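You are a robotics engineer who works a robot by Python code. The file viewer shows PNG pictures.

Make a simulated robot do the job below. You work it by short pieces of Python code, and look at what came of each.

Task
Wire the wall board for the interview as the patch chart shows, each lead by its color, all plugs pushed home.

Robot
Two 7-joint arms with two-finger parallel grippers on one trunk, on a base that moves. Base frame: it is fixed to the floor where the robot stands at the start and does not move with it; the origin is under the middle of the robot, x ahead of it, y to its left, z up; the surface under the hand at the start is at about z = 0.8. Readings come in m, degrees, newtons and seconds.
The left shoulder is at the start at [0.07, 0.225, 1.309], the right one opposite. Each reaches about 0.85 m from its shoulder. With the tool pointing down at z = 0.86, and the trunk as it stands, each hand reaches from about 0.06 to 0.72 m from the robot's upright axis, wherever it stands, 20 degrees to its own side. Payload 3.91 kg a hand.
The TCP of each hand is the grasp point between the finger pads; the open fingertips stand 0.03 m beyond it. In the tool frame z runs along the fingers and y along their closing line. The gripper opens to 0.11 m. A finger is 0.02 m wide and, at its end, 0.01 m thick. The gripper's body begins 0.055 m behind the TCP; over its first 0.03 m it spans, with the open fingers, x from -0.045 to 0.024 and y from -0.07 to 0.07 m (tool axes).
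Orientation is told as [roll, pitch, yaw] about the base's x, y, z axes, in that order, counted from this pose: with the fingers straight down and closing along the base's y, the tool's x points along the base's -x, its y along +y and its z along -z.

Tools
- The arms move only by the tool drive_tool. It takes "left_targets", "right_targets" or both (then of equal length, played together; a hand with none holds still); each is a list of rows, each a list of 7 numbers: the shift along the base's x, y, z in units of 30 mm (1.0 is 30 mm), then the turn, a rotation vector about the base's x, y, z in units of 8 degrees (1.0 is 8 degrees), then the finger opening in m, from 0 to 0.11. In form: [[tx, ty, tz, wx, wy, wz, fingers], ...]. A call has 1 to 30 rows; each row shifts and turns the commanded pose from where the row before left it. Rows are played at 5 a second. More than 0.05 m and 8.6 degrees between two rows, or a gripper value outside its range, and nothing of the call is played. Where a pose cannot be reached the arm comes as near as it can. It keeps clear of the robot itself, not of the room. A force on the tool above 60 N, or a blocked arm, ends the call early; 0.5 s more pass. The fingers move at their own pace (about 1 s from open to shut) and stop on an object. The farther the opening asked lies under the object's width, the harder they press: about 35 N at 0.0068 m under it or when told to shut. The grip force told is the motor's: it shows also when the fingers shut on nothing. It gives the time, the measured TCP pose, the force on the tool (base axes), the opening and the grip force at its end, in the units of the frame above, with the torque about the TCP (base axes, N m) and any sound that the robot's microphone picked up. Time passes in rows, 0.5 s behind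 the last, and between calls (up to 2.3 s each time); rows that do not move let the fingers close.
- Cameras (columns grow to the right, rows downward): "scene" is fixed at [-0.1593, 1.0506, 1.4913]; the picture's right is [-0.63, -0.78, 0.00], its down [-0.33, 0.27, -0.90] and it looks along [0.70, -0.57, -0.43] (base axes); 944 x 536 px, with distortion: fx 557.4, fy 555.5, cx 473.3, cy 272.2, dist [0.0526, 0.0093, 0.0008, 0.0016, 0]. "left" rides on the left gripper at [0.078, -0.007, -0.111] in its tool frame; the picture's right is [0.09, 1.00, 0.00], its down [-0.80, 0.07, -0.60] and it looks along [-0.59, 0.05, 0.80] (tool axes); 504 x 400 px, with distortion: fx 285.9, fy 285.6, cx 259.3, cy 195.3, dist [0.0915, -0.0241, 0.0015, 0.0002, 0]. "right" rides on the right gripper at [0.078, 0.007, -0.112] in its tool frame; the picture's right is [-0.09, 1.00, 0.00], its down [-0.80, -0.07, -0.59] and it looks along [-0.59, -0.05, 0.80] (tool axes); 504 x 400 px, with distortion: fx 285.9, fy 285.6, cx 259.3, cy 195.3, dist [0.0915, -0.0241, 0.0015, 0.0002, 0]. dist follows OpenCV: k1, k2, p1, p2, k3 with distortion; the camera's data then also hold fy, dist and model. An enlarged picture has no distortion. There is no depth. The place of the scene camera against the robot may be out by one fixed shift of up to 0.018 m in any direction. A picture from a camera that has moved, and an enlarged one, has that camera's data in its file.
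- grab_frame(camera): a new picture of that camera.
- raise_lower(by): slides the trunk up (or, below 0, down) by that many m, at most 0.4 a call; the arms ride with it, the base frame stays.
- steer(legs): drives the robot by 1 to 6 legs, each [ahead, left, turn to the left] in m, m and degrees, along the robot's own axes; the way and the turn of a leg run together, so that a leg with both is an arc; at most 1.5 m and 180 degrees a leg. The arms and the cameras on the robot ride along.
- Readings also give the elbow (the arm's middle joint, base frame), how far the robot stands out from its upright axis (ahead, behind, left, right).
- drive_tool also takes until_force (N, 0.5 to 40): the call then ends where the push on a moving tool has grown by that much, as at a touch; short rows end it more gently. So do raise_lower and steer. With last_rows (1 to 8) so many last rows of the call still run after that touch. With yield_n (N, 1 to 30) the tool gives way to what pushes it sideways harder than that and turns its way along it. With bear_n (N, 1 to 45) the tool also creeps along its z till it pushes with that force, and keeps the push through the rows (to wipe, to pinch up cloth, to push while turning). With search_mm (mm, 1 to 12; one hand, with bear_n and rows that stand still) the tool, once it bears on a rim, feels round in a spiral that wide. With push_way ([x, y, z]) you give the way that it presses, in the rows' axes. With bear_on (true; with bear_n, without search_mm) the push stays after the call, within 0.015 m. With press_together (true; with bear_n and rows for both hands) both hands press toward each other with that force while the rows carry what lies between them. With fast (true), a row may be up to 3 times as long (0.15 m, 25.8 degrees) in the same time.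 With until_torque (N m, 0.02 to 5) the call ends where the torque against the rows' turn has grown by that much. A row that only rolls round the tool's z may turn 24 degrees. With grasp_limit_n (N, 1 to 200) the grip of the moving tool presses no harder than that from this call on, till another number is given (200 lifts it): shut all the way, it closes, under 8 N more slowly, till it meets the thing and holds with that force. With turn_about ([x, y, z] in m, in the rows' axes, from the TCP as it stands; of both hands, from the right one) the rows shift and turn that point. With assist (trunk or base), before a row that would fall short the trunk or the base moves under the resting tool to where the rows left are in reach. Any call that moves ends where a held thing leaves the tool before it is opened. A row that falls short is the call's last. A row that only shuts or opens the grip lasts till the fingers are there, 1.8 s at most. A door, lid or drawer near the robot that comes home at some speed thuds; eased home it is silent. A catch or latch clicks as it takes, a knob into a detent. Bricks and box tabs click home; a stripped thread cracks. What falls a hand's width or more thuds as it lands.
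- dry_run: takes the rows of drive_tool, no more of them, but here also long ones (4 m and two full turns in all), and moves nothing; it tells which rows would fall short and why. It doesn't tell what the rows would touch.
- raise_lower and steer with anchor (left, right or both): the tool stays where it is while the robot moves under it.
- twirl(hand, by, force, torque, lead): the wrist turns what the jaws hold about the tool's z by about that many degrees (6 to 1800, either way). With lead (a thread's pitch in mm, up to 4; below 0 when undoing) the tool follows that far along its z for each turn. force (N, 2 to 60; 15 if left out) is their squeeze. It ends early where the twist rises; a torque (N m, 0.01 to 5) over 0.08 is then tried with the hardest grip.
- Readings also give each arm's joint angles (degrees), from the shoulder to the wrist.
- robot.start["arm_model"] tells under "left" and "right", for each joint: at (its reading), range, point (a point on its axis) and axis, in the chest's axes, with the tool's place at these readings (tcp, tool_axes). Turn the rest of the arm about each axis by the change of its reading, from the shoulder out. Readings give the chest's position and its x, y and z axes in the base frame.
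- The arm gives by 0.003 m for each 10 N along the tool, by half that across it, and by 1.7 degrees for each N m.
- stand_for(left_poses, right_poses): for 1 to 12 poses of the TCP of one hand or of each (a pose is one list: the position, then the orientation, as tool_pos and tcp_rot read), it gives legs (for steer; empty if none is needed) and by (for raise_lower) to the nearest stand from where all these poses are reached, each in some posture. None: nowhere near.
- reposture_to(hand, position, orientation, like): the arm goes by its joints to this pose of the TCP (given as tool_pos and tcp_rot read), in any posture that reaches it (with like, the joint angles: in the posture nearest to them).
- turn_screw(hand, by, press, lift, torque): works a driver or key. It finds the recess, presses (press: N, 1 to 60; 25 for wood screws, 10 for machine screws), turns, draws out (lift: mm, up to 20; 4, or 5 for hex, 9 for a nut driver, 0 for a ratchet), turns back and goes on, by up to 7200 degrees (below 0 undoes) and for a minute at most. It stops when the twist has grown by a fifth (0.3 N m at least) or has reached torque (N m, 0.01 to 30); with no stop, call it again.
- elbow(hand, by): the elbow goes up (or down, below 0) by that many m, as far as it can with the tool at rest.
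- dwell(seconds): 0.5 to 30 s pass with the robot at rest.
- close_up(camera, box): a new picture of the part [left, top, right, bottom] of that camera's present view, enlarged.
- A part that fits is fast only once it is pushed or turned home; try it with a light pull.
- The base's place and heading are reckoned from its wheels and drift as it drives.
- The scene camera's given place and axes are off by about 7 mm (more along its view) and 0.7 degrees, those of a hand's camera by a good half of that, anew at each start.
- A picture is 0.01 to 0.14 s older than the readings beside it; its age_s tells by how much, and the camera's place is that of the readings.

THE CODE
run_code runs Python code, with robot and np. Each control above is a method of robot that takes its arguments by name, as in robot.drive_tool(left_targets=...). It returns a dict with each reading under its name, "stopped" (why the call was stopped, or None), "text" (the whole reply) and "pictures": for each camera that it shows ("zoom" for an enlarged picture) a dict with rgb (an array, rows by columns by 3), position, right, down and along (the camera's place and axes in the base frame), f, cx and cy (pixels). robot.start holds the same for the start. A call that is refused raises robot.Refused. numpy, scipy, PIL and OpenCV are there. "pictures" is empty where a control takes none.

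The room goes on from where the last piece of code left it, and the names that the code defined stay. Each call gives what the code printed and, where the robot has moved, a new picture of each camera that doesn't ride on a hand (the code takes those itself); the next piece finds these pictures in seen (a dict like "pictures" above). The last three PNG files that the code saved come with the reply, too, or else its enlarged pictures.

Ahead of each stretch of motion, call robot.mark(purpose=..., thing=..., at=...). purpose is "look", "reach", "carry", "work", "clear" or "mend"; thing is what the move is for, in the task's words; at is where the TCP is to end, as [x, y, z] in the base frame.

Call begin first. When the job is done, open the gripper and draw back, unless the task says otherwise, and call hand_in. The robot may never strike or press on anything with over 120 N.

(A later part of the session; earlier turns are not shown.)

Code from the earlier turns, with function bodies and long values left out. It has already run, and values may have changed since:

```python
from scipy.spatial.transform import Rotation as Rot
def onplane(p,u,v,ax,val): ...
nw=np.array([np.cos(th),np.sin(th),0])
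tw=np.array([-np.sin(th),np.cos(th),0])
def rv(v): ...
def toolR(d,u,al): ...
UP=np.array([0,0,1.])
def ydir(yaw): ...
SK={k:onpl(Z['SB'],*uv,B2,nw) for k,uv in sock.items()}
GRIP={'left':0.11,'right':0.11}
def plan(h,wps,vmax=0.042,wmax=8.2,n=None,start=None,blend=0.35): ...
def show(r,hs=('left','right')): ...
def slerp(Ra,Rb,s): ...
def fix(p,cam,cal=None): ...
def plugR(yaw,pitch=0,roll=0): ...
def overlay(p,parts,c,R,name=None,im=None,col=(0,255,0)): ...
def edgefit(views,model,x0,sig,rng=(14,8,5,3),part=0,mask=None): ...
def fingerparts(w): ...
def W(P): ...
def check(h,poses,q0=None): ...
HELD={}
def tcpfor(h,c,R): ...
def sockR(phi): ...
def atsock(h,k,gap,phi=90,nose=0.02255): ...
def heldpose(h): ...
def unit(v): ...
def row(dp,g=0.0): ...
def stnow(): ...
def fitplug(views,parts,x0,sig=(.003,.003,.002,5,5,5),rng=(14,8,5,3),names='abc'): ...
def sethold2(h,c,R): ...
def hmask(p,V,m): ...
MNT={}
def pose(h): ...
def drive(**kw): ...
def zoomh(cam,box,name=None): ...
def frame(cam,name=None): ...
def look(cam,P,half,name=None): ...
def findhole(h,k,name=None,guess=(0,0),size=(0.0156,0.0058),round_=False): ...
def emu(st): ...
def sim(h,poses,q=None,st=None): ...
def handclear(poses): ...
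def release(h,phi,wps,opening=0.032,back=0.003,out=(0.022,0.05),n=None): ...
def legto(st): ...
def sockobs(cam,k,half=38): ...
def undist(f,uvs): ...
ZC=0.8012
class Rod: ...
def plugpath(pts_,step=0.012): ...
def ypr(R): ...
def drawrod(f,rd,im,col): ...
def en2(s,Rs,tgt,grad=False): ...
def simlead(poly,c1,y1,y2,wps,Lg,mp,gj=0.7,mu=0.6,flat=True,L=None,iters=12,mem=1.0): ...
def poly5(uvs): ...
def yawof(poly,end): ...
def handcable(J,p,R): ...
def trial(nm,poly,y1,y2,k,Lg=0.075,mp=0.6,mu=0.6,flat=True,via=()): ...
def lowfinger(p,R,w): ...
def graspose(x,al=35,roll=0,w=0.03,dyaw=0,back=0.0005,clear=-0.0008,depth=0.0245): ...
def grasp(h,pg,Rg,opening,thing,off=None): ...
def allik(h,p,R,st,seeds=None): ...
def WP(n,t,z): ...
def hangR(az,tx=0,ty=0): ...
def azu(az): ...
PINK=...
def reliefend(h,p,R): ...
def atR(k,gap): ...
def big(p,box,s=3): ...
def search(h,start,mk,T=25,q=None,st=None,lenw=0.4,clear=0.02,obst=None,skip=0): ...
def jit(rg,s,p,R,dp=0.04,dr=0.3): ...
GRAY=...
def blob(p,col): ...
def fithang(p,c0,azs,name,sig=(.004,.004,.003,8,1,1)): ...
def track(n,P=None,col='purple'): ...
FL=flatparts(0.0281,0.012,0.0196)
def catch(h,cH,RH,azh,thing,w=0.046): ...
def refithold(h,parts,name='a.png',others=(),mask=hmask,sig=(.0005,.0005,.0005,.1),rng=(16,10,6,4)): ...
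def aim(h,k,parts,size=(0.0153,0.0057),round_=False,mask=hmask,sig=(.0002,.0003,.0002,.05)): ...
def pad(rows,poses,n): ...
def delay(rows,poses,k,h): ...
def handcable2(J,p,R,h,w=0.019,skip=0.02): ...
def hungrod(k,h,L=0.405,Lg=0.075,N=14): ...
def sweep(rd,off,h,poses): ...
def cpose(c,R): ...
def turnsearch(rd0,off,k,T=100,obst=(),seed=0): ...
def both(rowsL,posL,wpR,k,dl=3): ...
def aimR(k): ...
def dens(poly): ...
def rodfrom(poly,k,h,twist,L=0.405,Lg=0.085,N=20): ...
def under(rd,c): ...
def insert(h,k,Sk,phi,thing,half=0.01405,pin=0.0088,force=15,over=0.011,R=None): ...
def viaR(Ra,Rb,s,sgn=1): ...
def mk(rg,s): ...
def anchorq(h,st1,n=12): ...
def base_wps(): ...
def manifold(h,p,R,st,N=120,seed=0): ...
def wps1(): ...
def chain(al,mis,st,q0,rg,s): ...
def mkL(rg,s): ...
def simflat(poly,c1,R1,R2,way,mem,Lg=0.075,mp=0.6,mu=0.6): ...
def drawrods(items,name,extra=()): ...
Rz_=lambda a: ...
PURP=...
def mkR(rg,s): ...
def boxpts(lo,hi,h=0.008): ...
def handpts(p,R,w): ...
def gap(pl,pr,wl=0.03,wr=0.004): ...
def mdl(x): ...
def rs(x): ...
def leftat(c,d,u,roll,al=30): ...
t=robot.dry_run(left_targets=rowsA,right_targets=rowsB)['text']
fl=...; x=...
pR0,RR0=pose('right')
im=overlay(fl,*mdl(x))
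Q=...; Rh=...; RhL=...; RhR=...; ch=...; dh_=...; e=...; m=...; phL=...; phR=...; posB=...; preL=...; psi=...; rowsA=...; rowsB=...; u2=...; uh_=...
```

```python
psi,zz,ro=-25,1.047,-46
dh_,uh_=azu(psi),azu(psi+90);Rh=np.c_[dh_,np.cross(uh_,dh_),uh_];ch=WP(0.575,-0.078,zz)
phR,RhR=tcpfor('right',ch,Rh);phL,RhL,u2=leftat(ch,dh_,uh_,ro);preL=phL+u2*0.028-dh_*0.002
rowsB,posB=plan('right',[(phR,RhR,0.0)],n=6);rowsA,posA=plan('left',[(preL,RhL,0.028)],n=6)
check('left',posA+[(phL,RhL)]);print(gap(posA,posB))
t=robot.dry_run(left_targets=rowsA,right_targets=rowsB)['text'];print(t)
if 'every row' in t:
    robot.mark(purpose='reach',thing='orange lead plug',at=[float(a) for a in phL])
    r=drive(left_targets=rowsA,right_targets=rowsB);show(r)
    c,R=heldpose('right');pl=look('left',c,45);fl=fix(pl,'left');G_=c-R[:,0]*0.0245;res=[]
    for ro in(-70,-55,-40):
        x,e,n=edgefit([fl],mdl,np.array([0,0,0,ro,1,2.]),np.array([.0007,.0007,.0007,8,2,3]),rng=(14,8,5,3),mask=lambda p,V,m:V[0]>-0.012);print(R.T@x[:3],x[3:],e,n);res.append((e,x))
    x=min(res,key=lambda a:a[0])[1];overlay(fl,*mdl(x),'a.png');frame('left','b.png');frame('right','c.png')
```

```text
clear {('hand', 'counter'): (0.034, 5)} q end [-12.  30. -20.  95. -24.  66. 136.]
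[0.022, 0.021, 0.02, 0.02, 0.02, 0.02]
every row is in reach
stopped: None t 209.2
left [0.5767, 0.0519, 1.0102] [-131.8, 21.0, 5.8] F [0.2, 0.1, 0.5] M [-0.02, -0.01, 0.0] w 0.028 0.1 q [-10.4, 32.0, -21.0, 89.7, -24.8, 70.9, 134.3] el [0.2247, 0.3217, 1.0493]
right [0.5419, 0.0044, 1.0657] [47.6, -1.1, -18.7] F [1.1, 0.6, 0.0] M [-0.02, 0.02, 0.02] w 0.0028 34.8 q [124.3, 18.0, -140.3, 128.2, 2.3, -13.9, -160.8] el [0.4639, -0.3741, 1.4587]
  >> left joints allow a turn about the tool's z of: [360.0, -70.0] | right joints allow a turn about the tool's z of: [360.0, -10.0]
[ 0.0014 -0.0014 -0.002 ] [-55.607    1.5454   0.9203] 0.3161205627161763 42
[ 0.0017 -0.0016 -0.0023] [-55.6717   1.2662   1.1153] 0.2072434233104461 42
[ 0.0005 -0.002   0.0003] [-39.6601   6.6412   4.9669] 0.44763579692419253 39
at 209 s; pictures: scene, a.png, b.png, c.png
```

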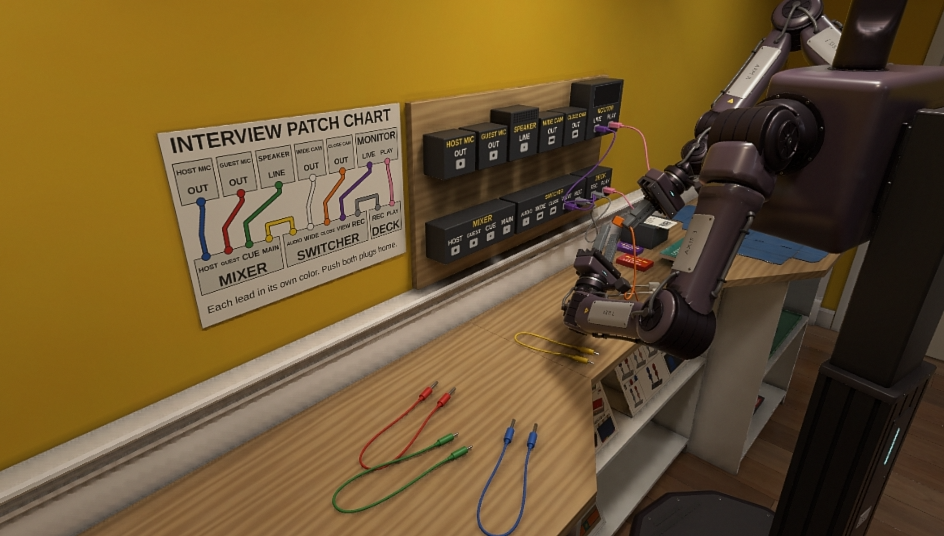

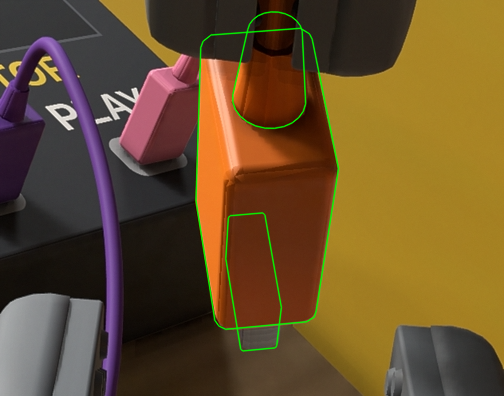

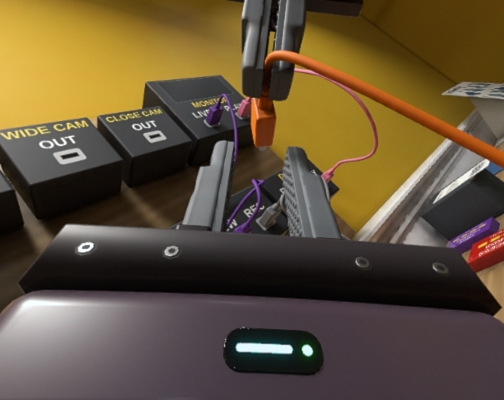

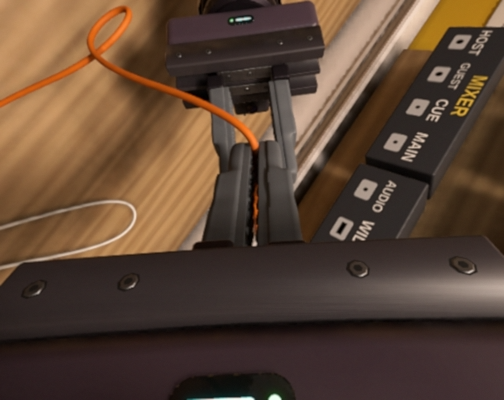

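```python
x[:3]=R@np.array([0.0012,-0.0013,-0.0017]);_,cP,RP=mdl(x);dL=RP[:,0]
uL=rv(dL*np.radians(7))@RP[:,2];print(W(uL))
RgL=toolR(dL,uL,30);pgL=cP-0.0003*dL-0.0245*RgL[:,2]
rows,poses=plan('left',[(pgL+uL*0.014,RgL,0.026),(pgL,RgL,0.024)],n=4);rows+=[row([0,0,0],0.0)]
check('left',poses);print(gap(poses,[pose('right')]*4,0.024),robot.dry_run(left_targets=rows)['text'])
robot.mark(purpose='reach',thing='orange lead plug',at=[float(a) for a in pgL])
r=drive(left_targets=rows);show(r)
sethold2('left',cP,RP);refithold('left',FL);frame('right','b.png')
```

```text
[ 0.2753  0.5938 -0.756 ]
clear {('hand', 'counter'): (0.036, 0)} q end [-12.  28. -20.  94. -25.  67. 137.]
[0.017, 0.013, 0.008, 0.006] every row is in reach
stopped: None t 211.2
left [0.5722, 0.0284, 1.031] [-134.5, 23.6, 3.6] F [-0.1, 0.3, -0.2] M [0.01, -0.01, 0.03] w 0.0108 34.8 q [-12.3, 28.4, -19.5, 94.4, -25.6, 66.5, 136.9] el [0.214, 0.3057, 1.0453]
right [0.5416, 0.0043, 1.0655] [47.6, -1.1, -18.7] F [-0.4, 0.5, -0.3] M [0.01, -0.01, 0.0] w 0.0028 35.2 q [124.3, 18.0, -140.3, 128.2, 2.3, -13.9, -160.8] el [0.4644, -0.3745, 1.458]
  >> left joints allow a turn about the tool's z of: [360.0, -60.0]
alpha 30.044315522730475 [-0.0003  0.      0.0249]
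in hand [-0.0012 -0.0001 -0.0001 -0.0018] 0.48 12 [-0.0015 -0.0001  0.0247]
at 211 s; pictures: scene, a.png, b.png
```

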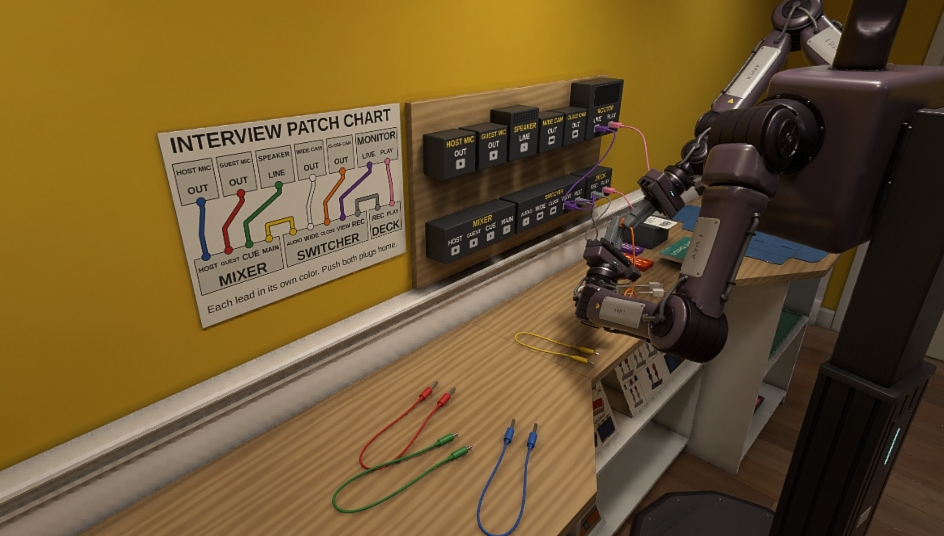

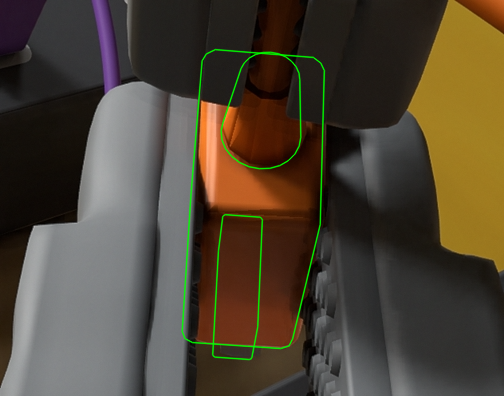

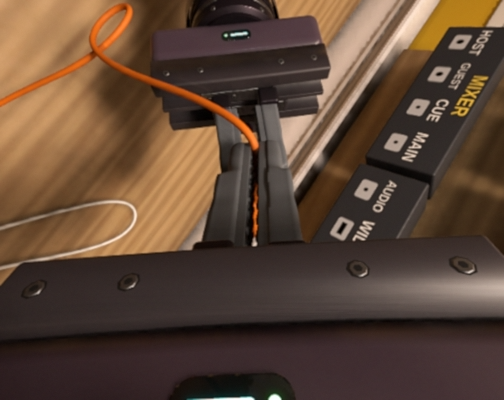

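```python
pR0,RR0=pose('right');zR=RR0[:,2]
g0=GRIP['right'];GRIP['right']=0.016
Rw=toolR(azu(-60),UP,0);pw=WP(0.47,-0.24,1.05)
rowsB,posB=plan('right',[(pR0-zR*0.035,RR0,0.016),(pw,Rw,0.03)],vmax=0.03);GRIP['right']=g0
rowsB=[row([0,0,0],0.016)]+rowsB;posB=[(pR0,RR0)]+posB
pa,Ra=atsock('left','CLOSE',0.042)
rowsA,posA=plan('left',[(pa,Ra,0.0)],vmax=0.02,wmax=6);rowsA,posA=delay(rowsA,posA,3,'left')
n=max(len(rowsA),len(rowsB));rowsA,posA=pad(rowsA,posA,n);rowsB,posB=pad(rowsB,posB,n)
print(n,[min(float(handcable(o,p,R).min()) for p,R in posB) for o in(PINK,GRAY,PURP)],gap(posA,posB,0.012,0.016));check('left',posA);Q,e,m=sim('right',posB);print(e,m.min(),np.degrees(Q[-1]).round())
t=robot.dry_run(left_targets=rowsA,right_targets=rowsB)['text'];print(t)
if 'every row' in t:
    robot.mark(purpose='carry',thing='orange lead plug',at=[float(a) for a in pa])
    r=drive(left_targets=rowsA,right_targets=rowsB);show(r)
    s=aim('left','CLOSE',FL);frame('right','c.png')
```

```text
14 [0.086, 0.17, 0.15] [0.006, 0.014, 0.029, 0.039, 0.06, 0.087, 0.117, 0.146, 0.156, 0.168, 0.17, 0.168, 0.168, 0.167]
clear {('hand', 'counter'): (0.05, 2)} q end [ -9.  42. -14. 110. -18.  16. 124.]
0.00020818921745931448 4.9363973546849245 [ 141.   12. -141.  131.  -33.   19. -117.]
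every row is in reach
stopped: None t 215.2
left [0.6725, 0.0553, 1.0354] [-89.8, 0.2, 39.4] F [0.7, 0.5, 0.2] M [-0.05, 0.0, 0.0] w 0.0108 35.0 q [-10.0, 42.8, -14.2, 111.4, -17.2, 15.6, 124.3] el [0.2356, 0.3697, 1.0816]
right [0.5018, -0.1627, 1.0485] [0.1, 0.1, -51.0] F [0.7, 0.3, -0.4] M [-0.01, 0.0, -0.01] w 0.0305 0.1 q [129.8, 23.8, -128.7, 130.7, -51.9, 14.8, -122.5] el [0.4406, -0.3959, 1.4751]
  >> left joints allow a turn about the tool's z of: [320.0, -70.0] | right joints allow a turn about the tool's z of: [300.0, -50.0]
in hand [ 0.0002  0.0003 -0.0002 -0.013 ] 0.54 26 [-0.0013  0.0002  0.0245]
hole t,z mm -0.9 0.2 score 0.73
rel own [-0.0652  0.0006 -0.0005] axis [ 1.      0.0054 -0.0027] [-0.0054  1.      0.0024]
at 215 s; pictures: scene, a.png, b.png, c.png
```

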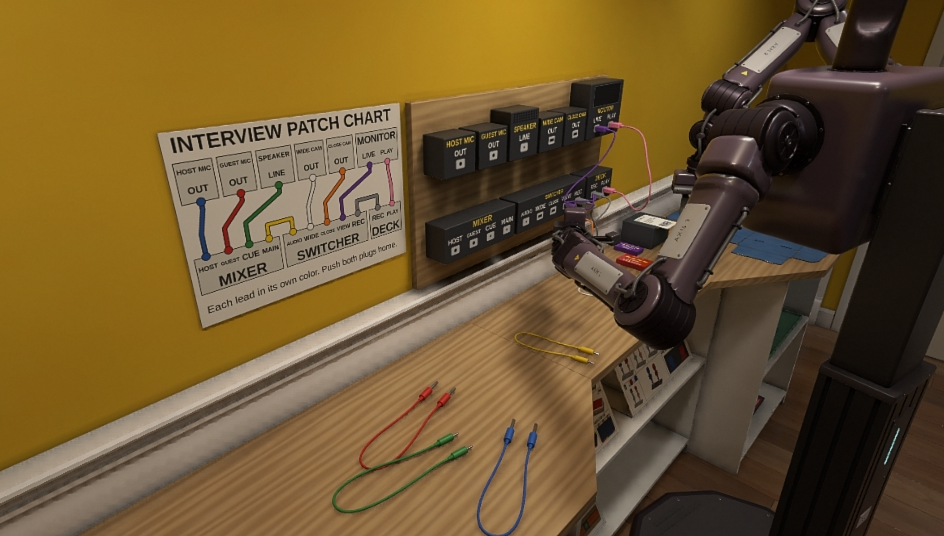

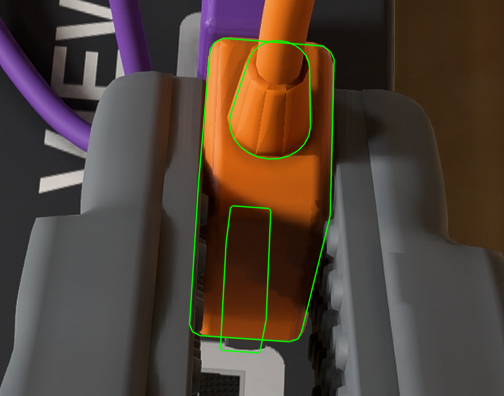

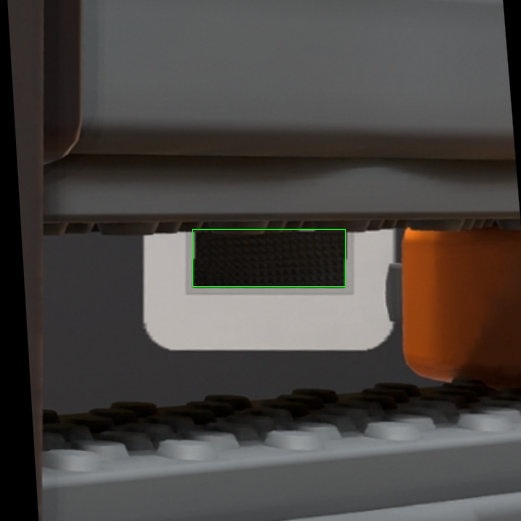

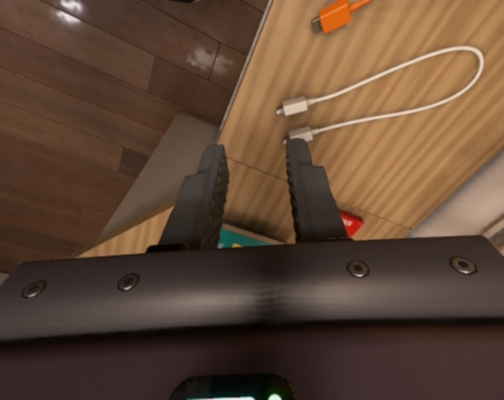

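```python
r=insert('left','CLOSE',s['mid']+tw*0.0005,90,'orange lead plug into CLOSE')
frame('left','a.png');frame('right','b.png');look('scene',WP(0.6,-0.12,0.9),80,'c.png')
```

```text
stopped: stopped in row 20 (left hand): the force on the tool changed by as much as was asked; the commanded pose now lies on the row's line, as far along as the tool got t 219.8
left [0.7253, 0.063, 1.0344] [-90.3, 0.2, 38.4] F [-2.9, -0.8, 0.1] M [0.02, -0.02, 0.02] w 0.0108 35.2 q [1.9, 41.1, -17.9, 100.7, -21.2, 18.9, 125.7] el [0.2822, 0.3588, 1.0796]
  >> left joints allow a turn about the tool's z of: [330.0, -80.0] | heard: snap | stopped in row 20 (left hand): the force on the tool changed by as much as was asked; the commanded pose now lies on the row's line, as far along as the tool got
rel [-0.0124 -0.0003 -0.0002] home at -0.01405 F [-2.9902 -0.3298  0.1   ]
at 220 s; pictures: scene, a.png, b.png, c.png
```

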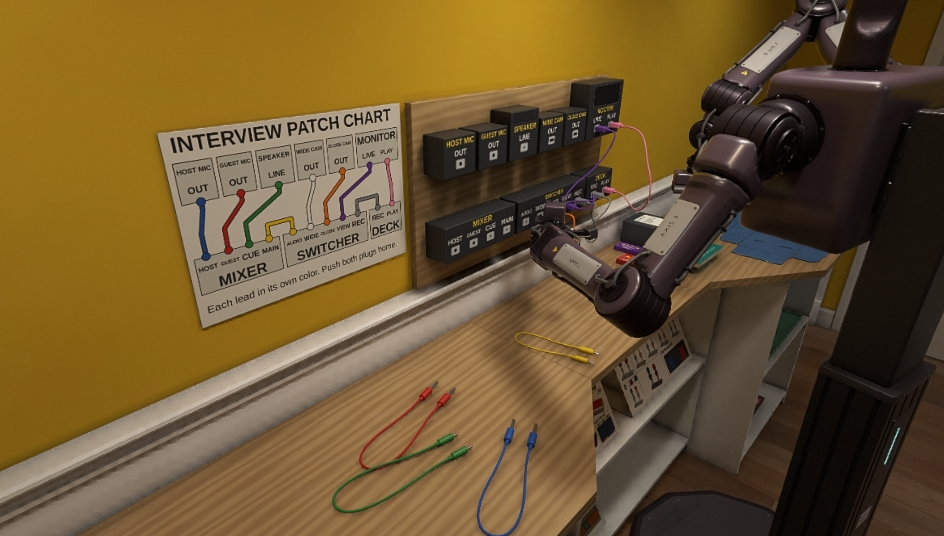

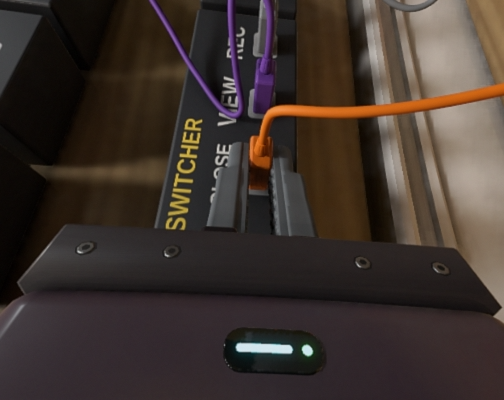

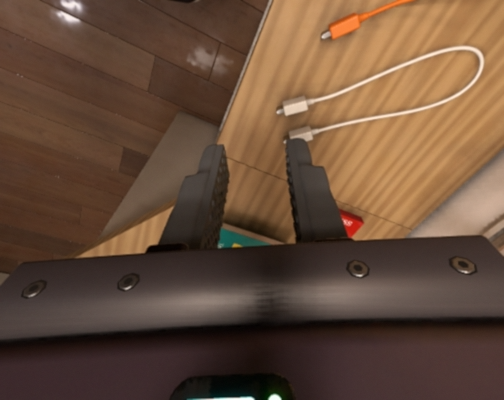

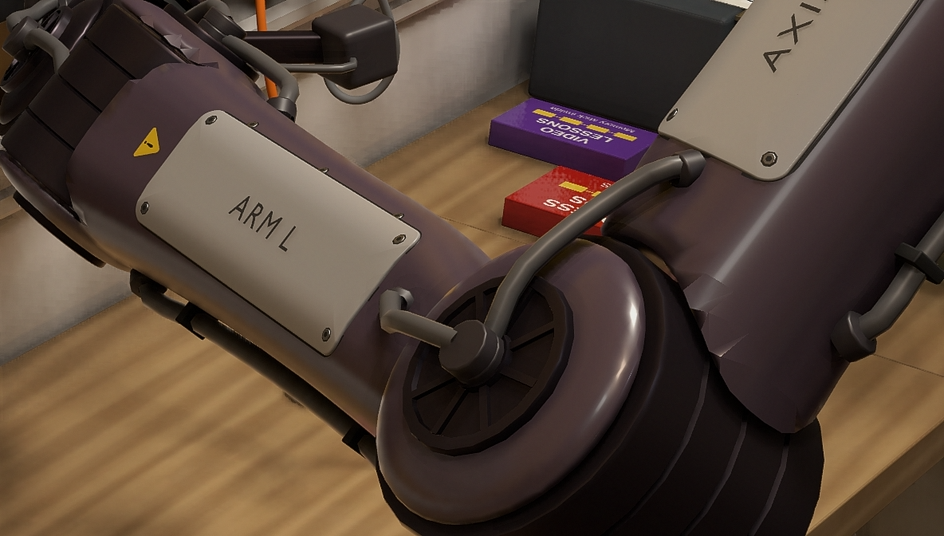

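```python
pr=zoomh('right',[300,0,420,95]);fr=fix(pr,'right')
P=onplane(fr,185,110,2,ZC+0.012);P[2]=0.8108;res=[]
for ro in(0,30,-30,90):
  for yw in(-160,-140):
    x,e,n=edgefit([fr],lambda x:(FL,x[:3],plugR(*x[3:])),np.array([*P,yw,0,ro]),np.array([.004,.004,.0007,8,4,8]),rng=(20,14,8,5,3));print(ro,W(x[:3]),x[3:].round(1),round(e,2),n);res.append((e/n,x))
xB=min(res,key=lambda a:a[0])[1];overlay(fr,FL,xB[:3],plugR(*xB[3:]),'a.png');zoomh('right',[260,20,500,210],'b.png')
```

```text
0 [ 0.5347 -0.1712  0.8107] [-122.6    9.4    1.3] 0.21 34
0 [ 0.5341 -0.1719  0.8106] [-123.7    2.5    1.4] 0.12 34
30 [ 0.5351 -0.1713  0.8105] [-122.2   10.9   21.4] 0.04 34
30 [ 0.5351 -0.1713  0.8105] [-122.3   10.3   21.4] 0.06 34
-30 [ 0.5357 -0.1713  0.8065] [-122.8    8.     0.9] 0.05 34
-30 [ 0.5341 -0.1718  0.8107] [-123.7    4.1    1.3] 0.1 30
90 [ 0.5337 -0.1703  0.8108] [-121.3    9.4   92.3] 0.24 26
90 [ 0.5338 -0.1712  0.8109] [-122.1    2.1  104. ] 0.14 26
at 220 s; pictures: a.png, b.png
```

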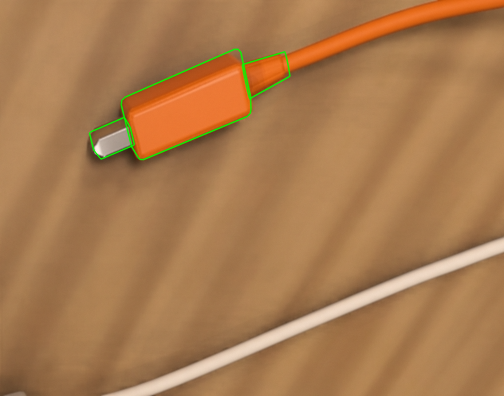

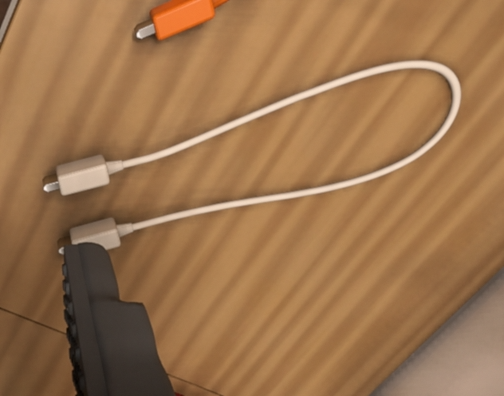

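```python
xB=np.array([*WP(0.5347,-0.1714,0.8107),-123,6,8]);dB=ydir(xB[3])
ORH=np.array([WP(*a) for a in[(0.714,-0.072,1.035),(0.695,-0.075,1.02),(0.69,-0.075,0.92),(0.675,-0.07,0.86),(0.63,-0.085,0.83),(0.58,-0.125,0.82),(0.551,-0.153,0.815)]])
pg,Rg=graspose(xB,30);pre=pg+UP*0.045+dB*0.012
tp,tR=pose('left');st0=(tp-nw*0.025+tw*0.05,tR)
print(np.degrees(Rot.from_matrix(Rg@tR.T).as_rotvec()),allik('left',pg,Rg,stnow())[:2],[handcable(o,pg,Rg) for o in(ORH,PURP,GRAY)],handclear([(pg,Rg)]))
def mk(rg,s):
    a=jit(rg,s,WP(0.56,-0.02,0.97),slerp(tR,Rg,0.45),0.03,0.25);b=jit(rg,s,pre+UP*0.02+dB*0.03,slerp(tR,Rg,0.9),0.01,0.08)
    return [(a[0],a[1],0.03),(b[0],b[1],0.032),(pre,Rg,0.032)]
oL=search('left',st0,mk,T=15,obst=[ORH,PURP,GRAY],clear=0.02)
```

```text
depth 0.0245
[ 58.4946 -91.335  -98.164 ] [(32, [66, 24, -102, 81, -52, 9, 24]), (26, [61, 25, -94, 80, -58, 5, 20])] [array([0.048, 0.019, 0.016]), array([0.132, 0.124, 0.041]), array([0.056, 0.117, 0.078])] {'counter': (0.06, 0), 'boxes': (0.092, 0), 'rail': (0.114, 0), 'wall': (0.144, 0)}
1 tried
1.8 20 0.0002 17.2 0.046 0.039 [ 58.  26. -83.  86. -67.  -0.  23.]
at 220 s; pictures: none, as the robot has not moved
```

```python
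rowsA,posA=release('left',90,oL[0][1],opening=0.026)
check('left',posA);print(len(rowsA),min(gap(posA,[pose('right')]*len(posA),0.03,0.03)),[min(float(handcable(o,p,R).min()) for p,R in posA) for o in(ORH,PURP,GRAY)]);Q,e,m=sim('left',posA);print(e,m.min())
t=robot.dry_run(left_targets=rowsA)['text'];print(t)
if 'every row' in t:
    robot.mark(purpose='reach',thing='orange lead second plug',at=[float(a) for a in pg])
    r=drive(left_targets=rowsA);show(r,('left',))
    pl=look('left',xB[:3],50);pr=look('right',xB[:3],50);ps=look('scene',WP(0.63,-0.1,0.92),80,'c.png')
    xB2=fitplug([pl,pr],FL,xB,sig=(.003,.003,.001,6,5,10))
```

```text
clear {('hand', 'boxes'): (0.019, 0)} q end [ 58.  26. -83.  86. -67.  -0.  23.]
23 0.067 [0.039, 0.041, 0.057]
0.0001804506239579849 17.218877552445004
every row is in reach
stopped: None t 225.3
left [0.5568, -0.0825, 0.8778] [0.1, -30.6, -123.6] F [-0.2, 0.4, 0.3] M [0.0, 0.01, 0.02] w 0.0318 0.1 q [57.3, 26.7, -82.1, 87.3, -67.4, -0.7, 22.2] el [0.4866, 0.2746, 1.1575]
  >> left joints allow a turn about the tool's z of: [230.0, -160.0]
fit [   0.5557   -0.0842    0.8125 -123.4236    9.3611    0.5125] 0.5 87
at 225 s; pictures: scene, c.png, a.png, b.png
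```

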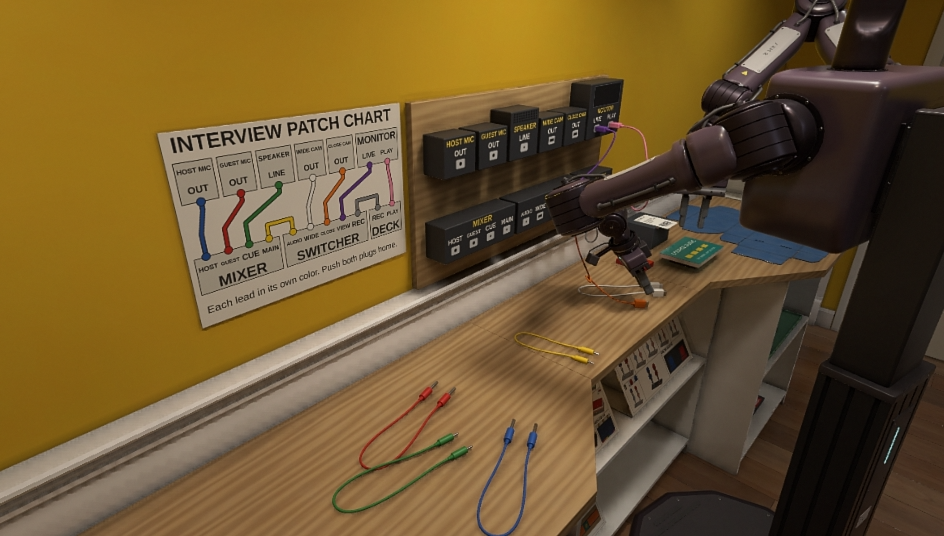

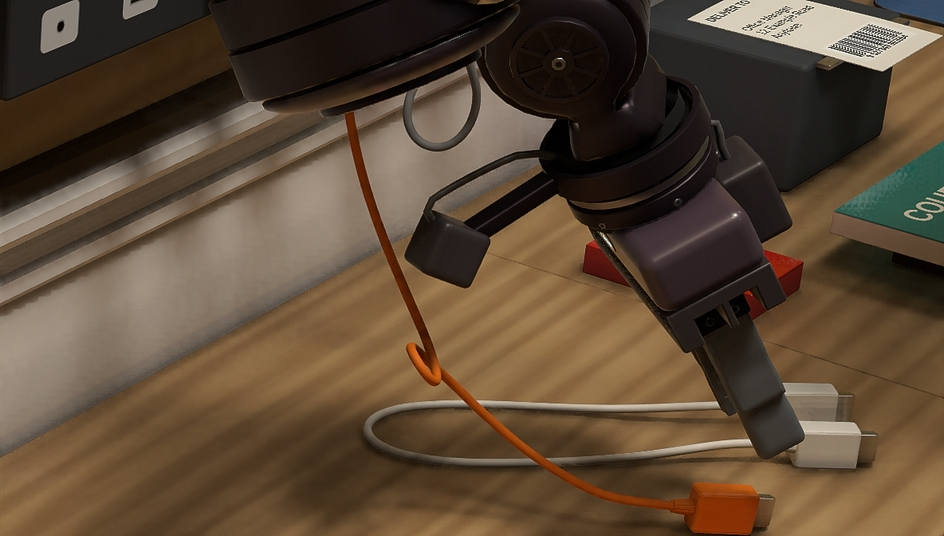

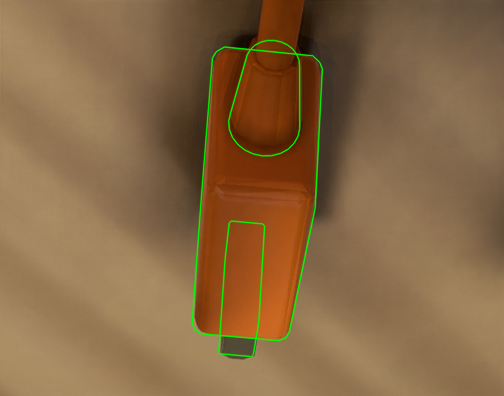

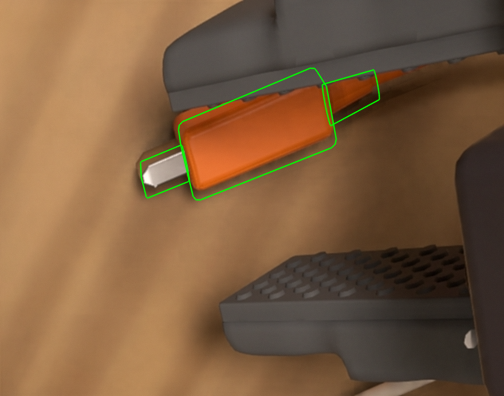

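```python
ps=look('scene',xB2[:3],22);fs=fix(ps,'scene')
xs,e,n=edgefit([fs],lambda x:(FL,x[:3],plugR(xB2[3],x[3],x[4])),np.array([*xB2[:3],6,0]),np.array([.002,.002,.002,6,3]),rng=(24,14,8,5));print(xs,e,n);overlay(fs,FL,xs[:3],plugR(xB2[3],*xs[3:]),'a.png')
fl=fix(pl,'left')
for pit in(0,3,6,9,12):
    x,e,n=edgefit([fl],lambda x:(FL,x[:3],plugR(*x[3:])),np.array([*xB2[:2],ZC+0.0098*np.cos(np.radians(pit))+0.013*np.sin(np.radians(pit)),xB2[3],pit,0]),np.array([.002,.002,.00002,3,0.01,3]),rng=(8,5,3));print(pit,x,round(e,2),n)
```

```text
[ 0.5699 -0.1079  0.7968  4.4203 -0.1973] 0.40838616693014934 42
0 [   0.5557   -0.0844    0.811  -123.1031    0.        0.5082] 0.44 59
3 [   0.5559   -0.084     0.8117 -123.0638    3.        0.7085] 0.47 58
6 [   0.556    -0.0838    0.8123 -123.0945    6.0001    0.8289] 0.42 54
9 [   0.556    -0.0838    0.8129 -123.0135    9.0006    1.0664] 0.62 59
12 [   0.5561   -0.0835    0.8135 -122.975    11.9996    1.2991] 0.57 58
at 225 s; pictures: a.png
```

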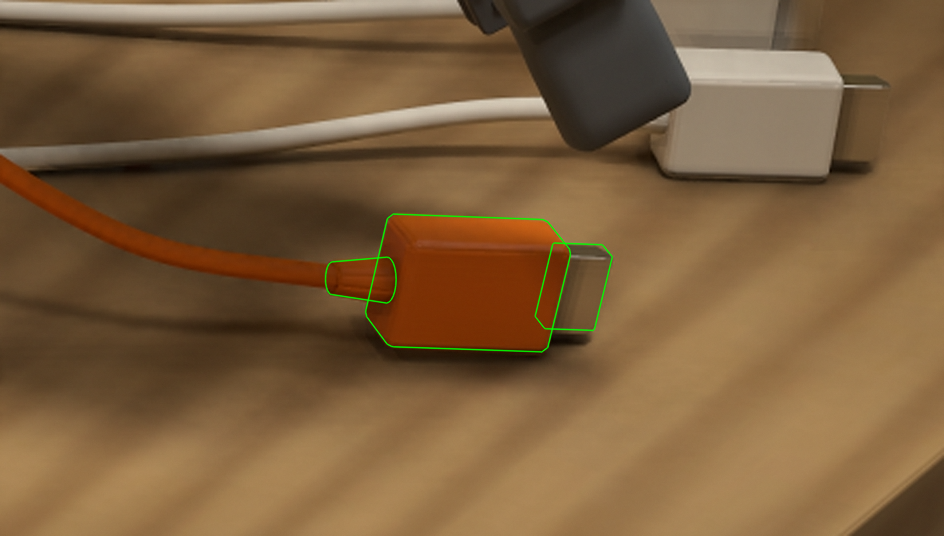

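```python
xB=np.array([0.556,-0.0839,0.812,-123.1,4.5,0.5]);pg,Rg=graspose(xB,26)
r=grasp('left',pg,Rg,0.028,'orange lead second plug')
sethold2('left',xB[:3],plugR(*xB[3:]));refithold('left',FL)
pa,Ra=atsock('left','CCAM',0.042);p0,R0=pose('left')
def mk(rg,s):
    a=jit(rg,s,p0+UP*0.05+dB*0.012,slerp(R0,Ra,0.08),0.004,0.04);b=jit(rg,s,WP(0.54,-0.11,1.03),slerp(R0,Ra,0.55),0.025,0.2);c=jit(rg,s,pa-nw*0.05-UP*0.01,slerp(R0,Ra,0.95),0.01,0.05)
    return [(a[0],a[1],0),(b[0],b[1],0),(c[0],c[1],0),(pa,Ra,0)]
oL=search('left',(p0,R0),mk,T=12,obst=[PURP,GRAY,ORH[:3]],clear=0.025)
rowsA,posA=plan('left',oL[0][1]);check('left',posA);print(len(rowsA),gap(posA,[pose('right')]*len(posA),0.012,0.03));print(robot.dry_run(left_targets=rowsA)['text'])
```

```text
depth 0.0245
stopped: None t 227.5
left [0.5627, -0.0737, 0.8347] [-0.2, -26.5, -122.6] F [0.0, -0.5, 1.1] M [-0.04, 0.06, -0.03] w 0.0109 35.6 q [55.6, 24.4, -85.2, 81.4, -64.6, -4.3, 19.2] el [0.4845, 0.2637, 1.1493]
  >> left joints allow a turn about the tool's z of: [230.0, -160.0]
target [ 0.5621 -0.0745  0.834 ] [   0.   -26.  -123.1] est [ 0.5624 -0.0743  0.8343]
alpha 30.94200599083821 [-0.0004  0.      0.0252]
in hand [-0.0016  0.0002  0.0023 -0.0057] 0.25 26 [-0.002   0.0002  0.0275]
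1 tried
-2.2 21 0.0003 11.5 0.074 0.027 [ 13.  48. -21. 128. -20. -10. 147.]
clear {} q end [ 14.  48. -21. 128. -20. -10. 147.]
21 [0.103, 0.089, 0.084, 0.085, 0.092, 0.094, 0.082, 0.075, 0.074, 0.078, 0.072, 0.06, 0.055, 0.054, 0.063, 0.074, 0.084, 0.073, 0.076, 0.09, 0.098]
every row is in reach
at 227 s; pictures: scene, a.png
```

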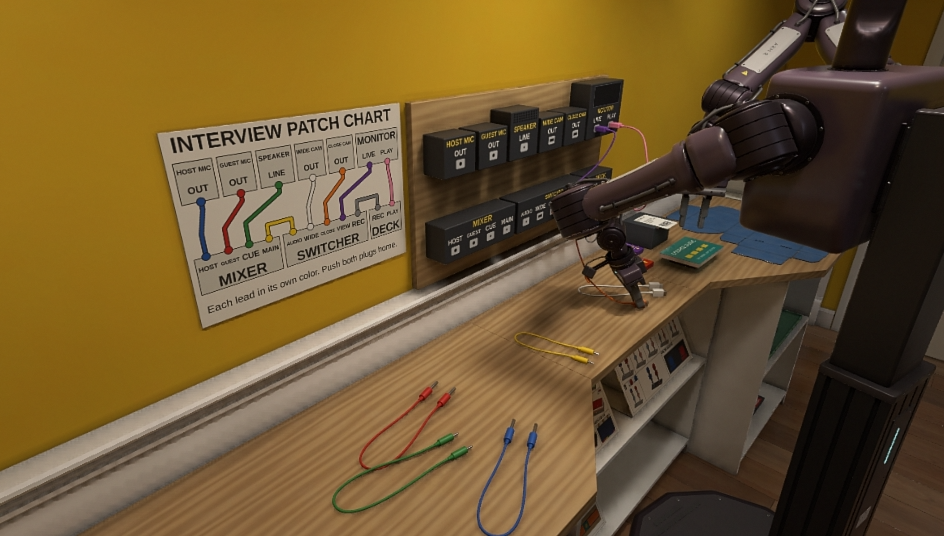

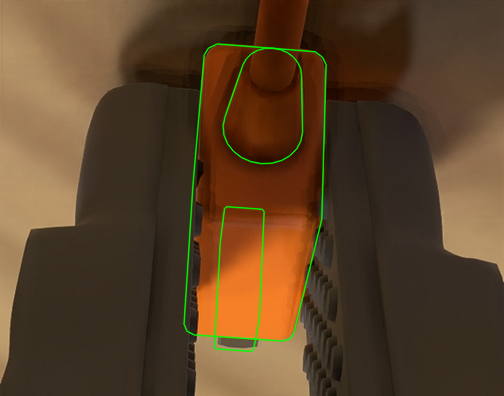

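```python
def refit2(h,parts,name='a.png',mask=hmask,rng=(10,6,4)):
    """shift of the held plug across the line of sight only"""
    ct0,Rt=HELD[h];ct0=ct0.copy();refithold(h,parts,name,mask=mask,rng=rng);dx=HELD[h][0]-ct0;rr=unit(ct0-MNT[h][0]);dx=dx-rr*(dx@rr);HELD[h]=(ct0+dx,Rt);print('kept',HELD[h][0])
HELD['left']=(np.array([-0.0006,0.0002,0.0251]),HELD['left'][1])
pa,Ra=atsock('left','CCAM',0.042);w_=oL[0][1][:-1]+[(pa,Ra,0)]
rowsA,posA=plan('left',w_)
robot.mark(purpose='carry',thing='orange lead second plug',at=[float(a) for a in pa])
r=drive(left_targets=rowsA);show(r,('left',))
refit2('left',FL);s=findhole('left','CCAM','b.png',size=(0.0153,0.0057));print(W(heldpose('left')[0]-s['mid']));frame('left','c.png')
```

```text
stopped: None t 232.1
left [0.6838, -0.014, 1.2149] [-89.8, -0.4, 39.7] F [0.4, 0.7, -0.1] M [-0.02, 0.01, 0.01] w 0.0109 35.0 q [14.7, 47.6, -21.3, 128.2, -20.3, -10.6, 147.0] el [0.3284, 0.3812, 1.1128]
  >> left joints allow a turn about the tool's z of: [330.0, -30.0]
in hand [-0.0016  0.0001  0.0028  0.0023] 0.44 25 [-0.0022  0.0003  0.0279]
kept [-0.0006  0.0002  0.0251]
hole t,z mm 0.3 -0.0 score 0.95
[-0.0652 -0.0014  0.0003]
at 232 s; pictures: scene, a.png, b.png, c.png
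```

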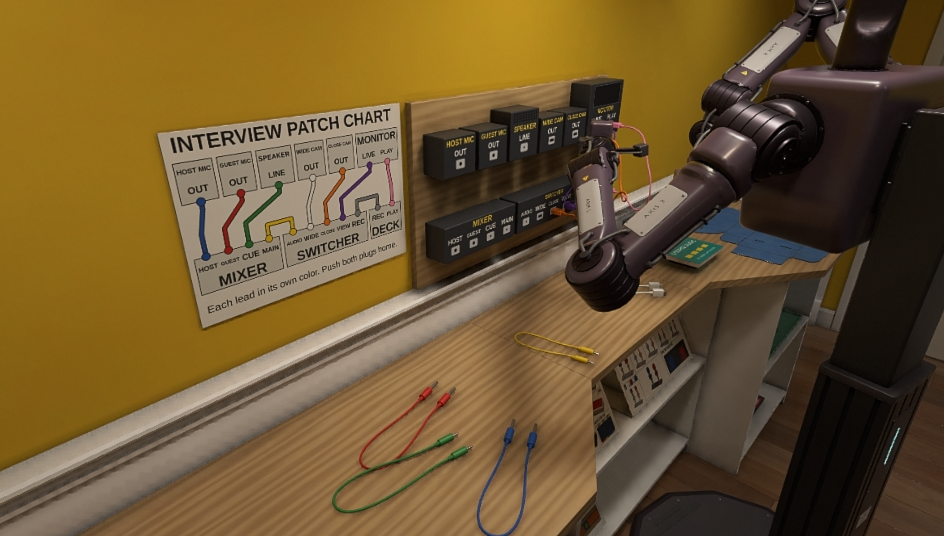

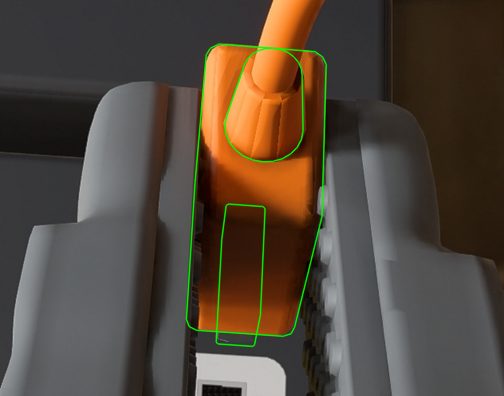

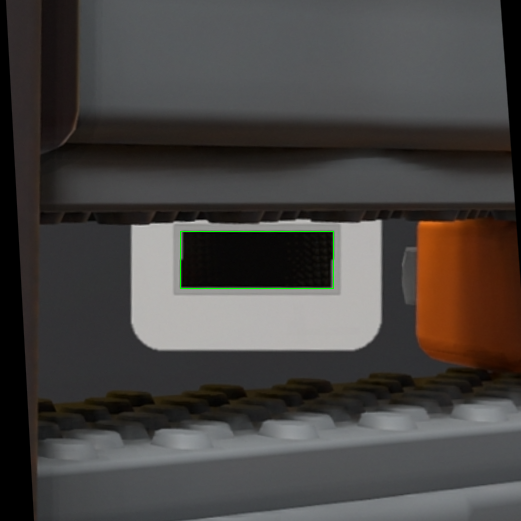

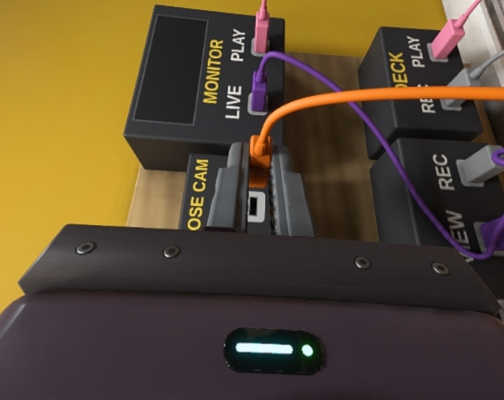

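```python
r=insert('left','CCAM',s['mid']+tw*0.0005,90,'orange lead plug into CLOSE CAM')
frame('left','a.png');look('scene',WP(0.68,-0.12,1.1),80,'b.png')
pr=zoomh('right',[265,80,335,150],'c.png')
```

```text
stopped: stopped in row 18 (left hand): the force on the tool changed by as much as was asked; the commanded pose now lies on the row's line, as far along as the tool got t 236.2
left [0.7332, -0.0041, 1.2149] [-89.8, 0.1, 39.4] F [-3.6, 0.3, -1.3] M [0.0, 0.04, -0.05] w 0.0109 34.6 q [22.4, 44.8, -23.0, 118.0, -24.1, -5.9, 147.5] el [0.3566, 0.3703, 1.1114]
  >> left joints allow a turn about the tool's z of: [340.0, -50.0] | heard: snap | stopped in row 18 (left hand): the force on the tool changed by as much as was asked; the commanded pose now lies on the row's line, as far along as the tool got
rel [-0.0157 -0.0004  0.0004] home at -0.01405 F [-3.5068  0.8673 -1.3   ]
at 236 s; pictures: scene, a.png, b.png, c.png
```

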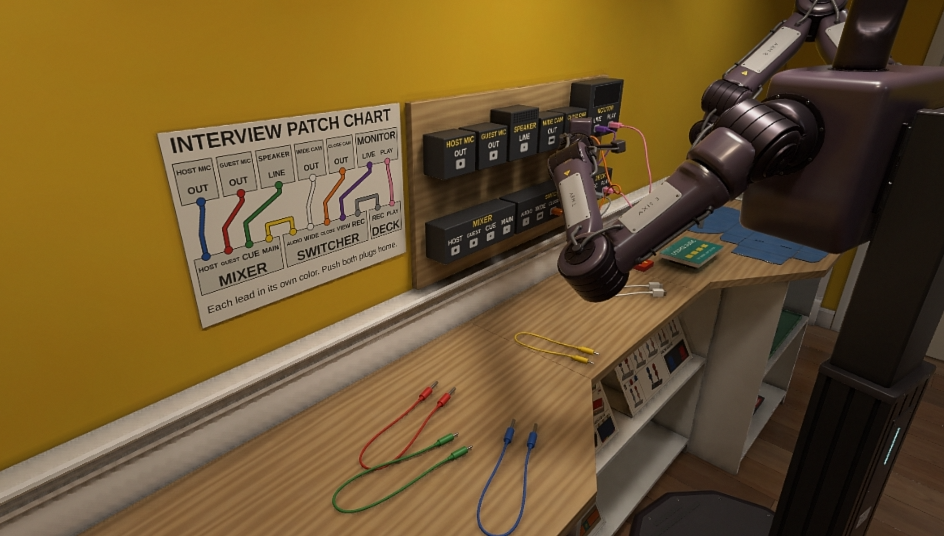

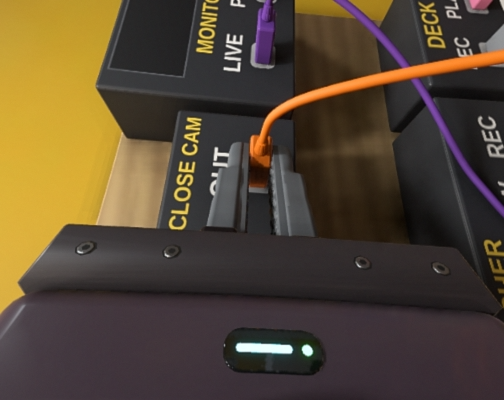

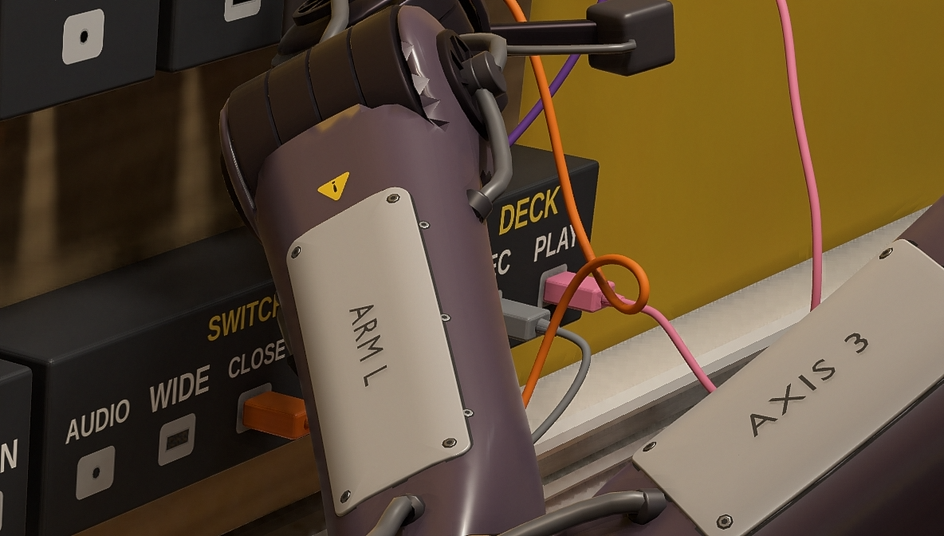

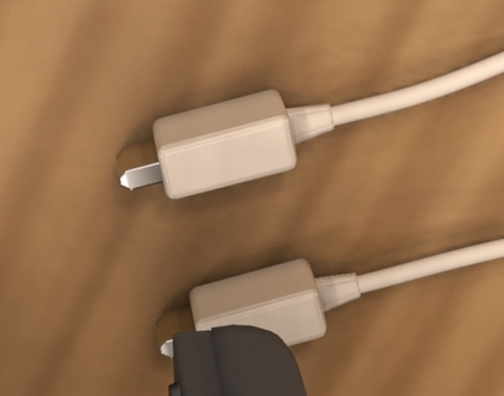

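```python
fr=fix(pr,'right');XW={}
for nm,uv in(('A',(228,160)),('B',(262,312))):
    P=onplane(fr,*uv,2,ZC+0.019);P[2]=0.8108
    x,e,n=edgefit([fr],lambda x:(FL,x[:3],plugR(*x[3:])),np.array([*P,-131,0,0]),np.array([.004,.004,.0003,8,1,1]),rng=(20,14,8,5,3),mask=(lambda p,V,m:m[1]<325));XW[nm]=x;print(nm,W(x[:3]),x[3:].round(1),round(e,2),n)
im=overlay(fr,FL,XW['A'][:3],plugR(*XW['A'][3:]));overlay(fr,FL,XW['B'][:3],plugR(*XW['B'][3:]),'a.png',im)
pw_=zoomh('right',[260,20,500,210]);fw=fix(pw_,'right')
uvs=[(123,165),(175,147),(240,120),(310,95),(380,71),(425,64),(452,78),(457,103),(442,135),(405,163),(340,184),(260,201),(190,214),(135,226)];zs=[.811,.808,.804,.8035,.8035,.8035,.8035,.8035,.8035,.8035,.8035,.804,.808,.811]
WHP=np.array([onplane(fw,*uv,2,z) for uv,z in zip(uvs,zs)]);print(W(WHP).round(3).tolist(),np.linalg.norm(np.diff(WHP,axis=0),axis=1).sum())
```

```text
A [ 0.5291 -0.2623  0.8107] [-130.8    0.9    1.4] 0.16 36
B [ 0.5547 -0.2929  0.8107] [-130.     0.1   -0.1] 0.1 21
[[0.548, -0.248, 0.811], [0.57, -0.228, 0.808], [0.595, -0.201, 0.804], [0.622, -0.175, 0.804], [0.647, -0.15, 0.804], [0.666, -0.137, 0.804], [0.685, -0.136, 0.804], [0.697, -0.144, 0.804], [0.704, -0.16, 0.804], [0.697, -0.18, 0.804], [0.672, -0.206, 0.803], [0.635, -0.234, 0.804], [0.6, -0.257, 0.808], [0.573, -0.276, 0.811]] 0.392070733960151
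at 236 s; pictures: a.png
```

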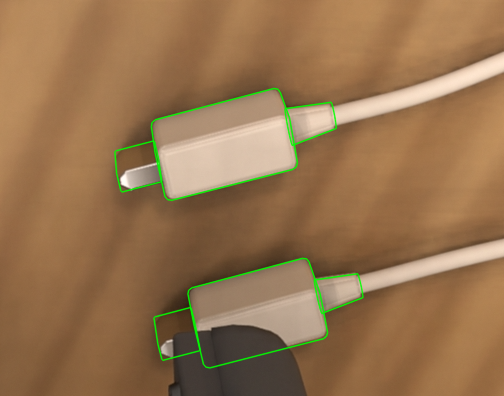

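```python
cW=XW['A'][:3];RW=plugR(XW['A'][3]);RW2=plugR(XW['B'][3]);items=[];TC=-0.08
PA=WP(0.515,-0.13,0.811);RPA=plugR(9.1+65-180);Rs=sockR(90)
for via in((0.50,0.10,1.03),(0.49,0.17,1.05),(0.50,0.22,1.0)):
  for mem in(0.3,0.9):
    way=[(cW+UP*0.012,RW),(PA+UP*0.012,RPA),(PA,RPA),(PA+UP*0.05+tw*0.03,slerp(RPA,Rs,0.1)),(WP(*via),slerp(RPA,Rs,0.6)),(SK['WIDE']-nw*0.09+tw*0.02,Rs),(SK['WIDE']-nw*0.014,Rs)]
    rd=simflat(WHP,cW,RW,RW2,way,mem);c,R=rd.plug();t=f'{via} mem{mem} {W(c).round(3)} {ypr(R)}';print(t);items.append((t,rd))
drawrods(items,'a.png')
```

```text
(0.5, 0.1, 1.03) mem0.3 [ 0.553 -0.227  0.811] [-79.  -0.  -1.]
(0.5, 0.1, 1.03) mem0.9 [ 0.554 -0.215  0.811] [-90.   0.  -1.]
(0.49, 0.17, 1.05) mem0.3 [ 0.54  -0.163  0.811] [-80.  -0.  -1.]
(0.49, 0.17, 1.05) mem0.9 [ 0.538 -0.151  0.811] [-87.   0.  -1.]
(0.5, 0.22, 1.0) mem0.3 [ 0.541 -0.15   0.811] [-81.  -0.  -1.]
(0.5, 0.22, 1.0) mem0.9 [ 0.537 -0.14   0.811] [-87.   0.  -1.]
at 236 s; pictures: a.png
```

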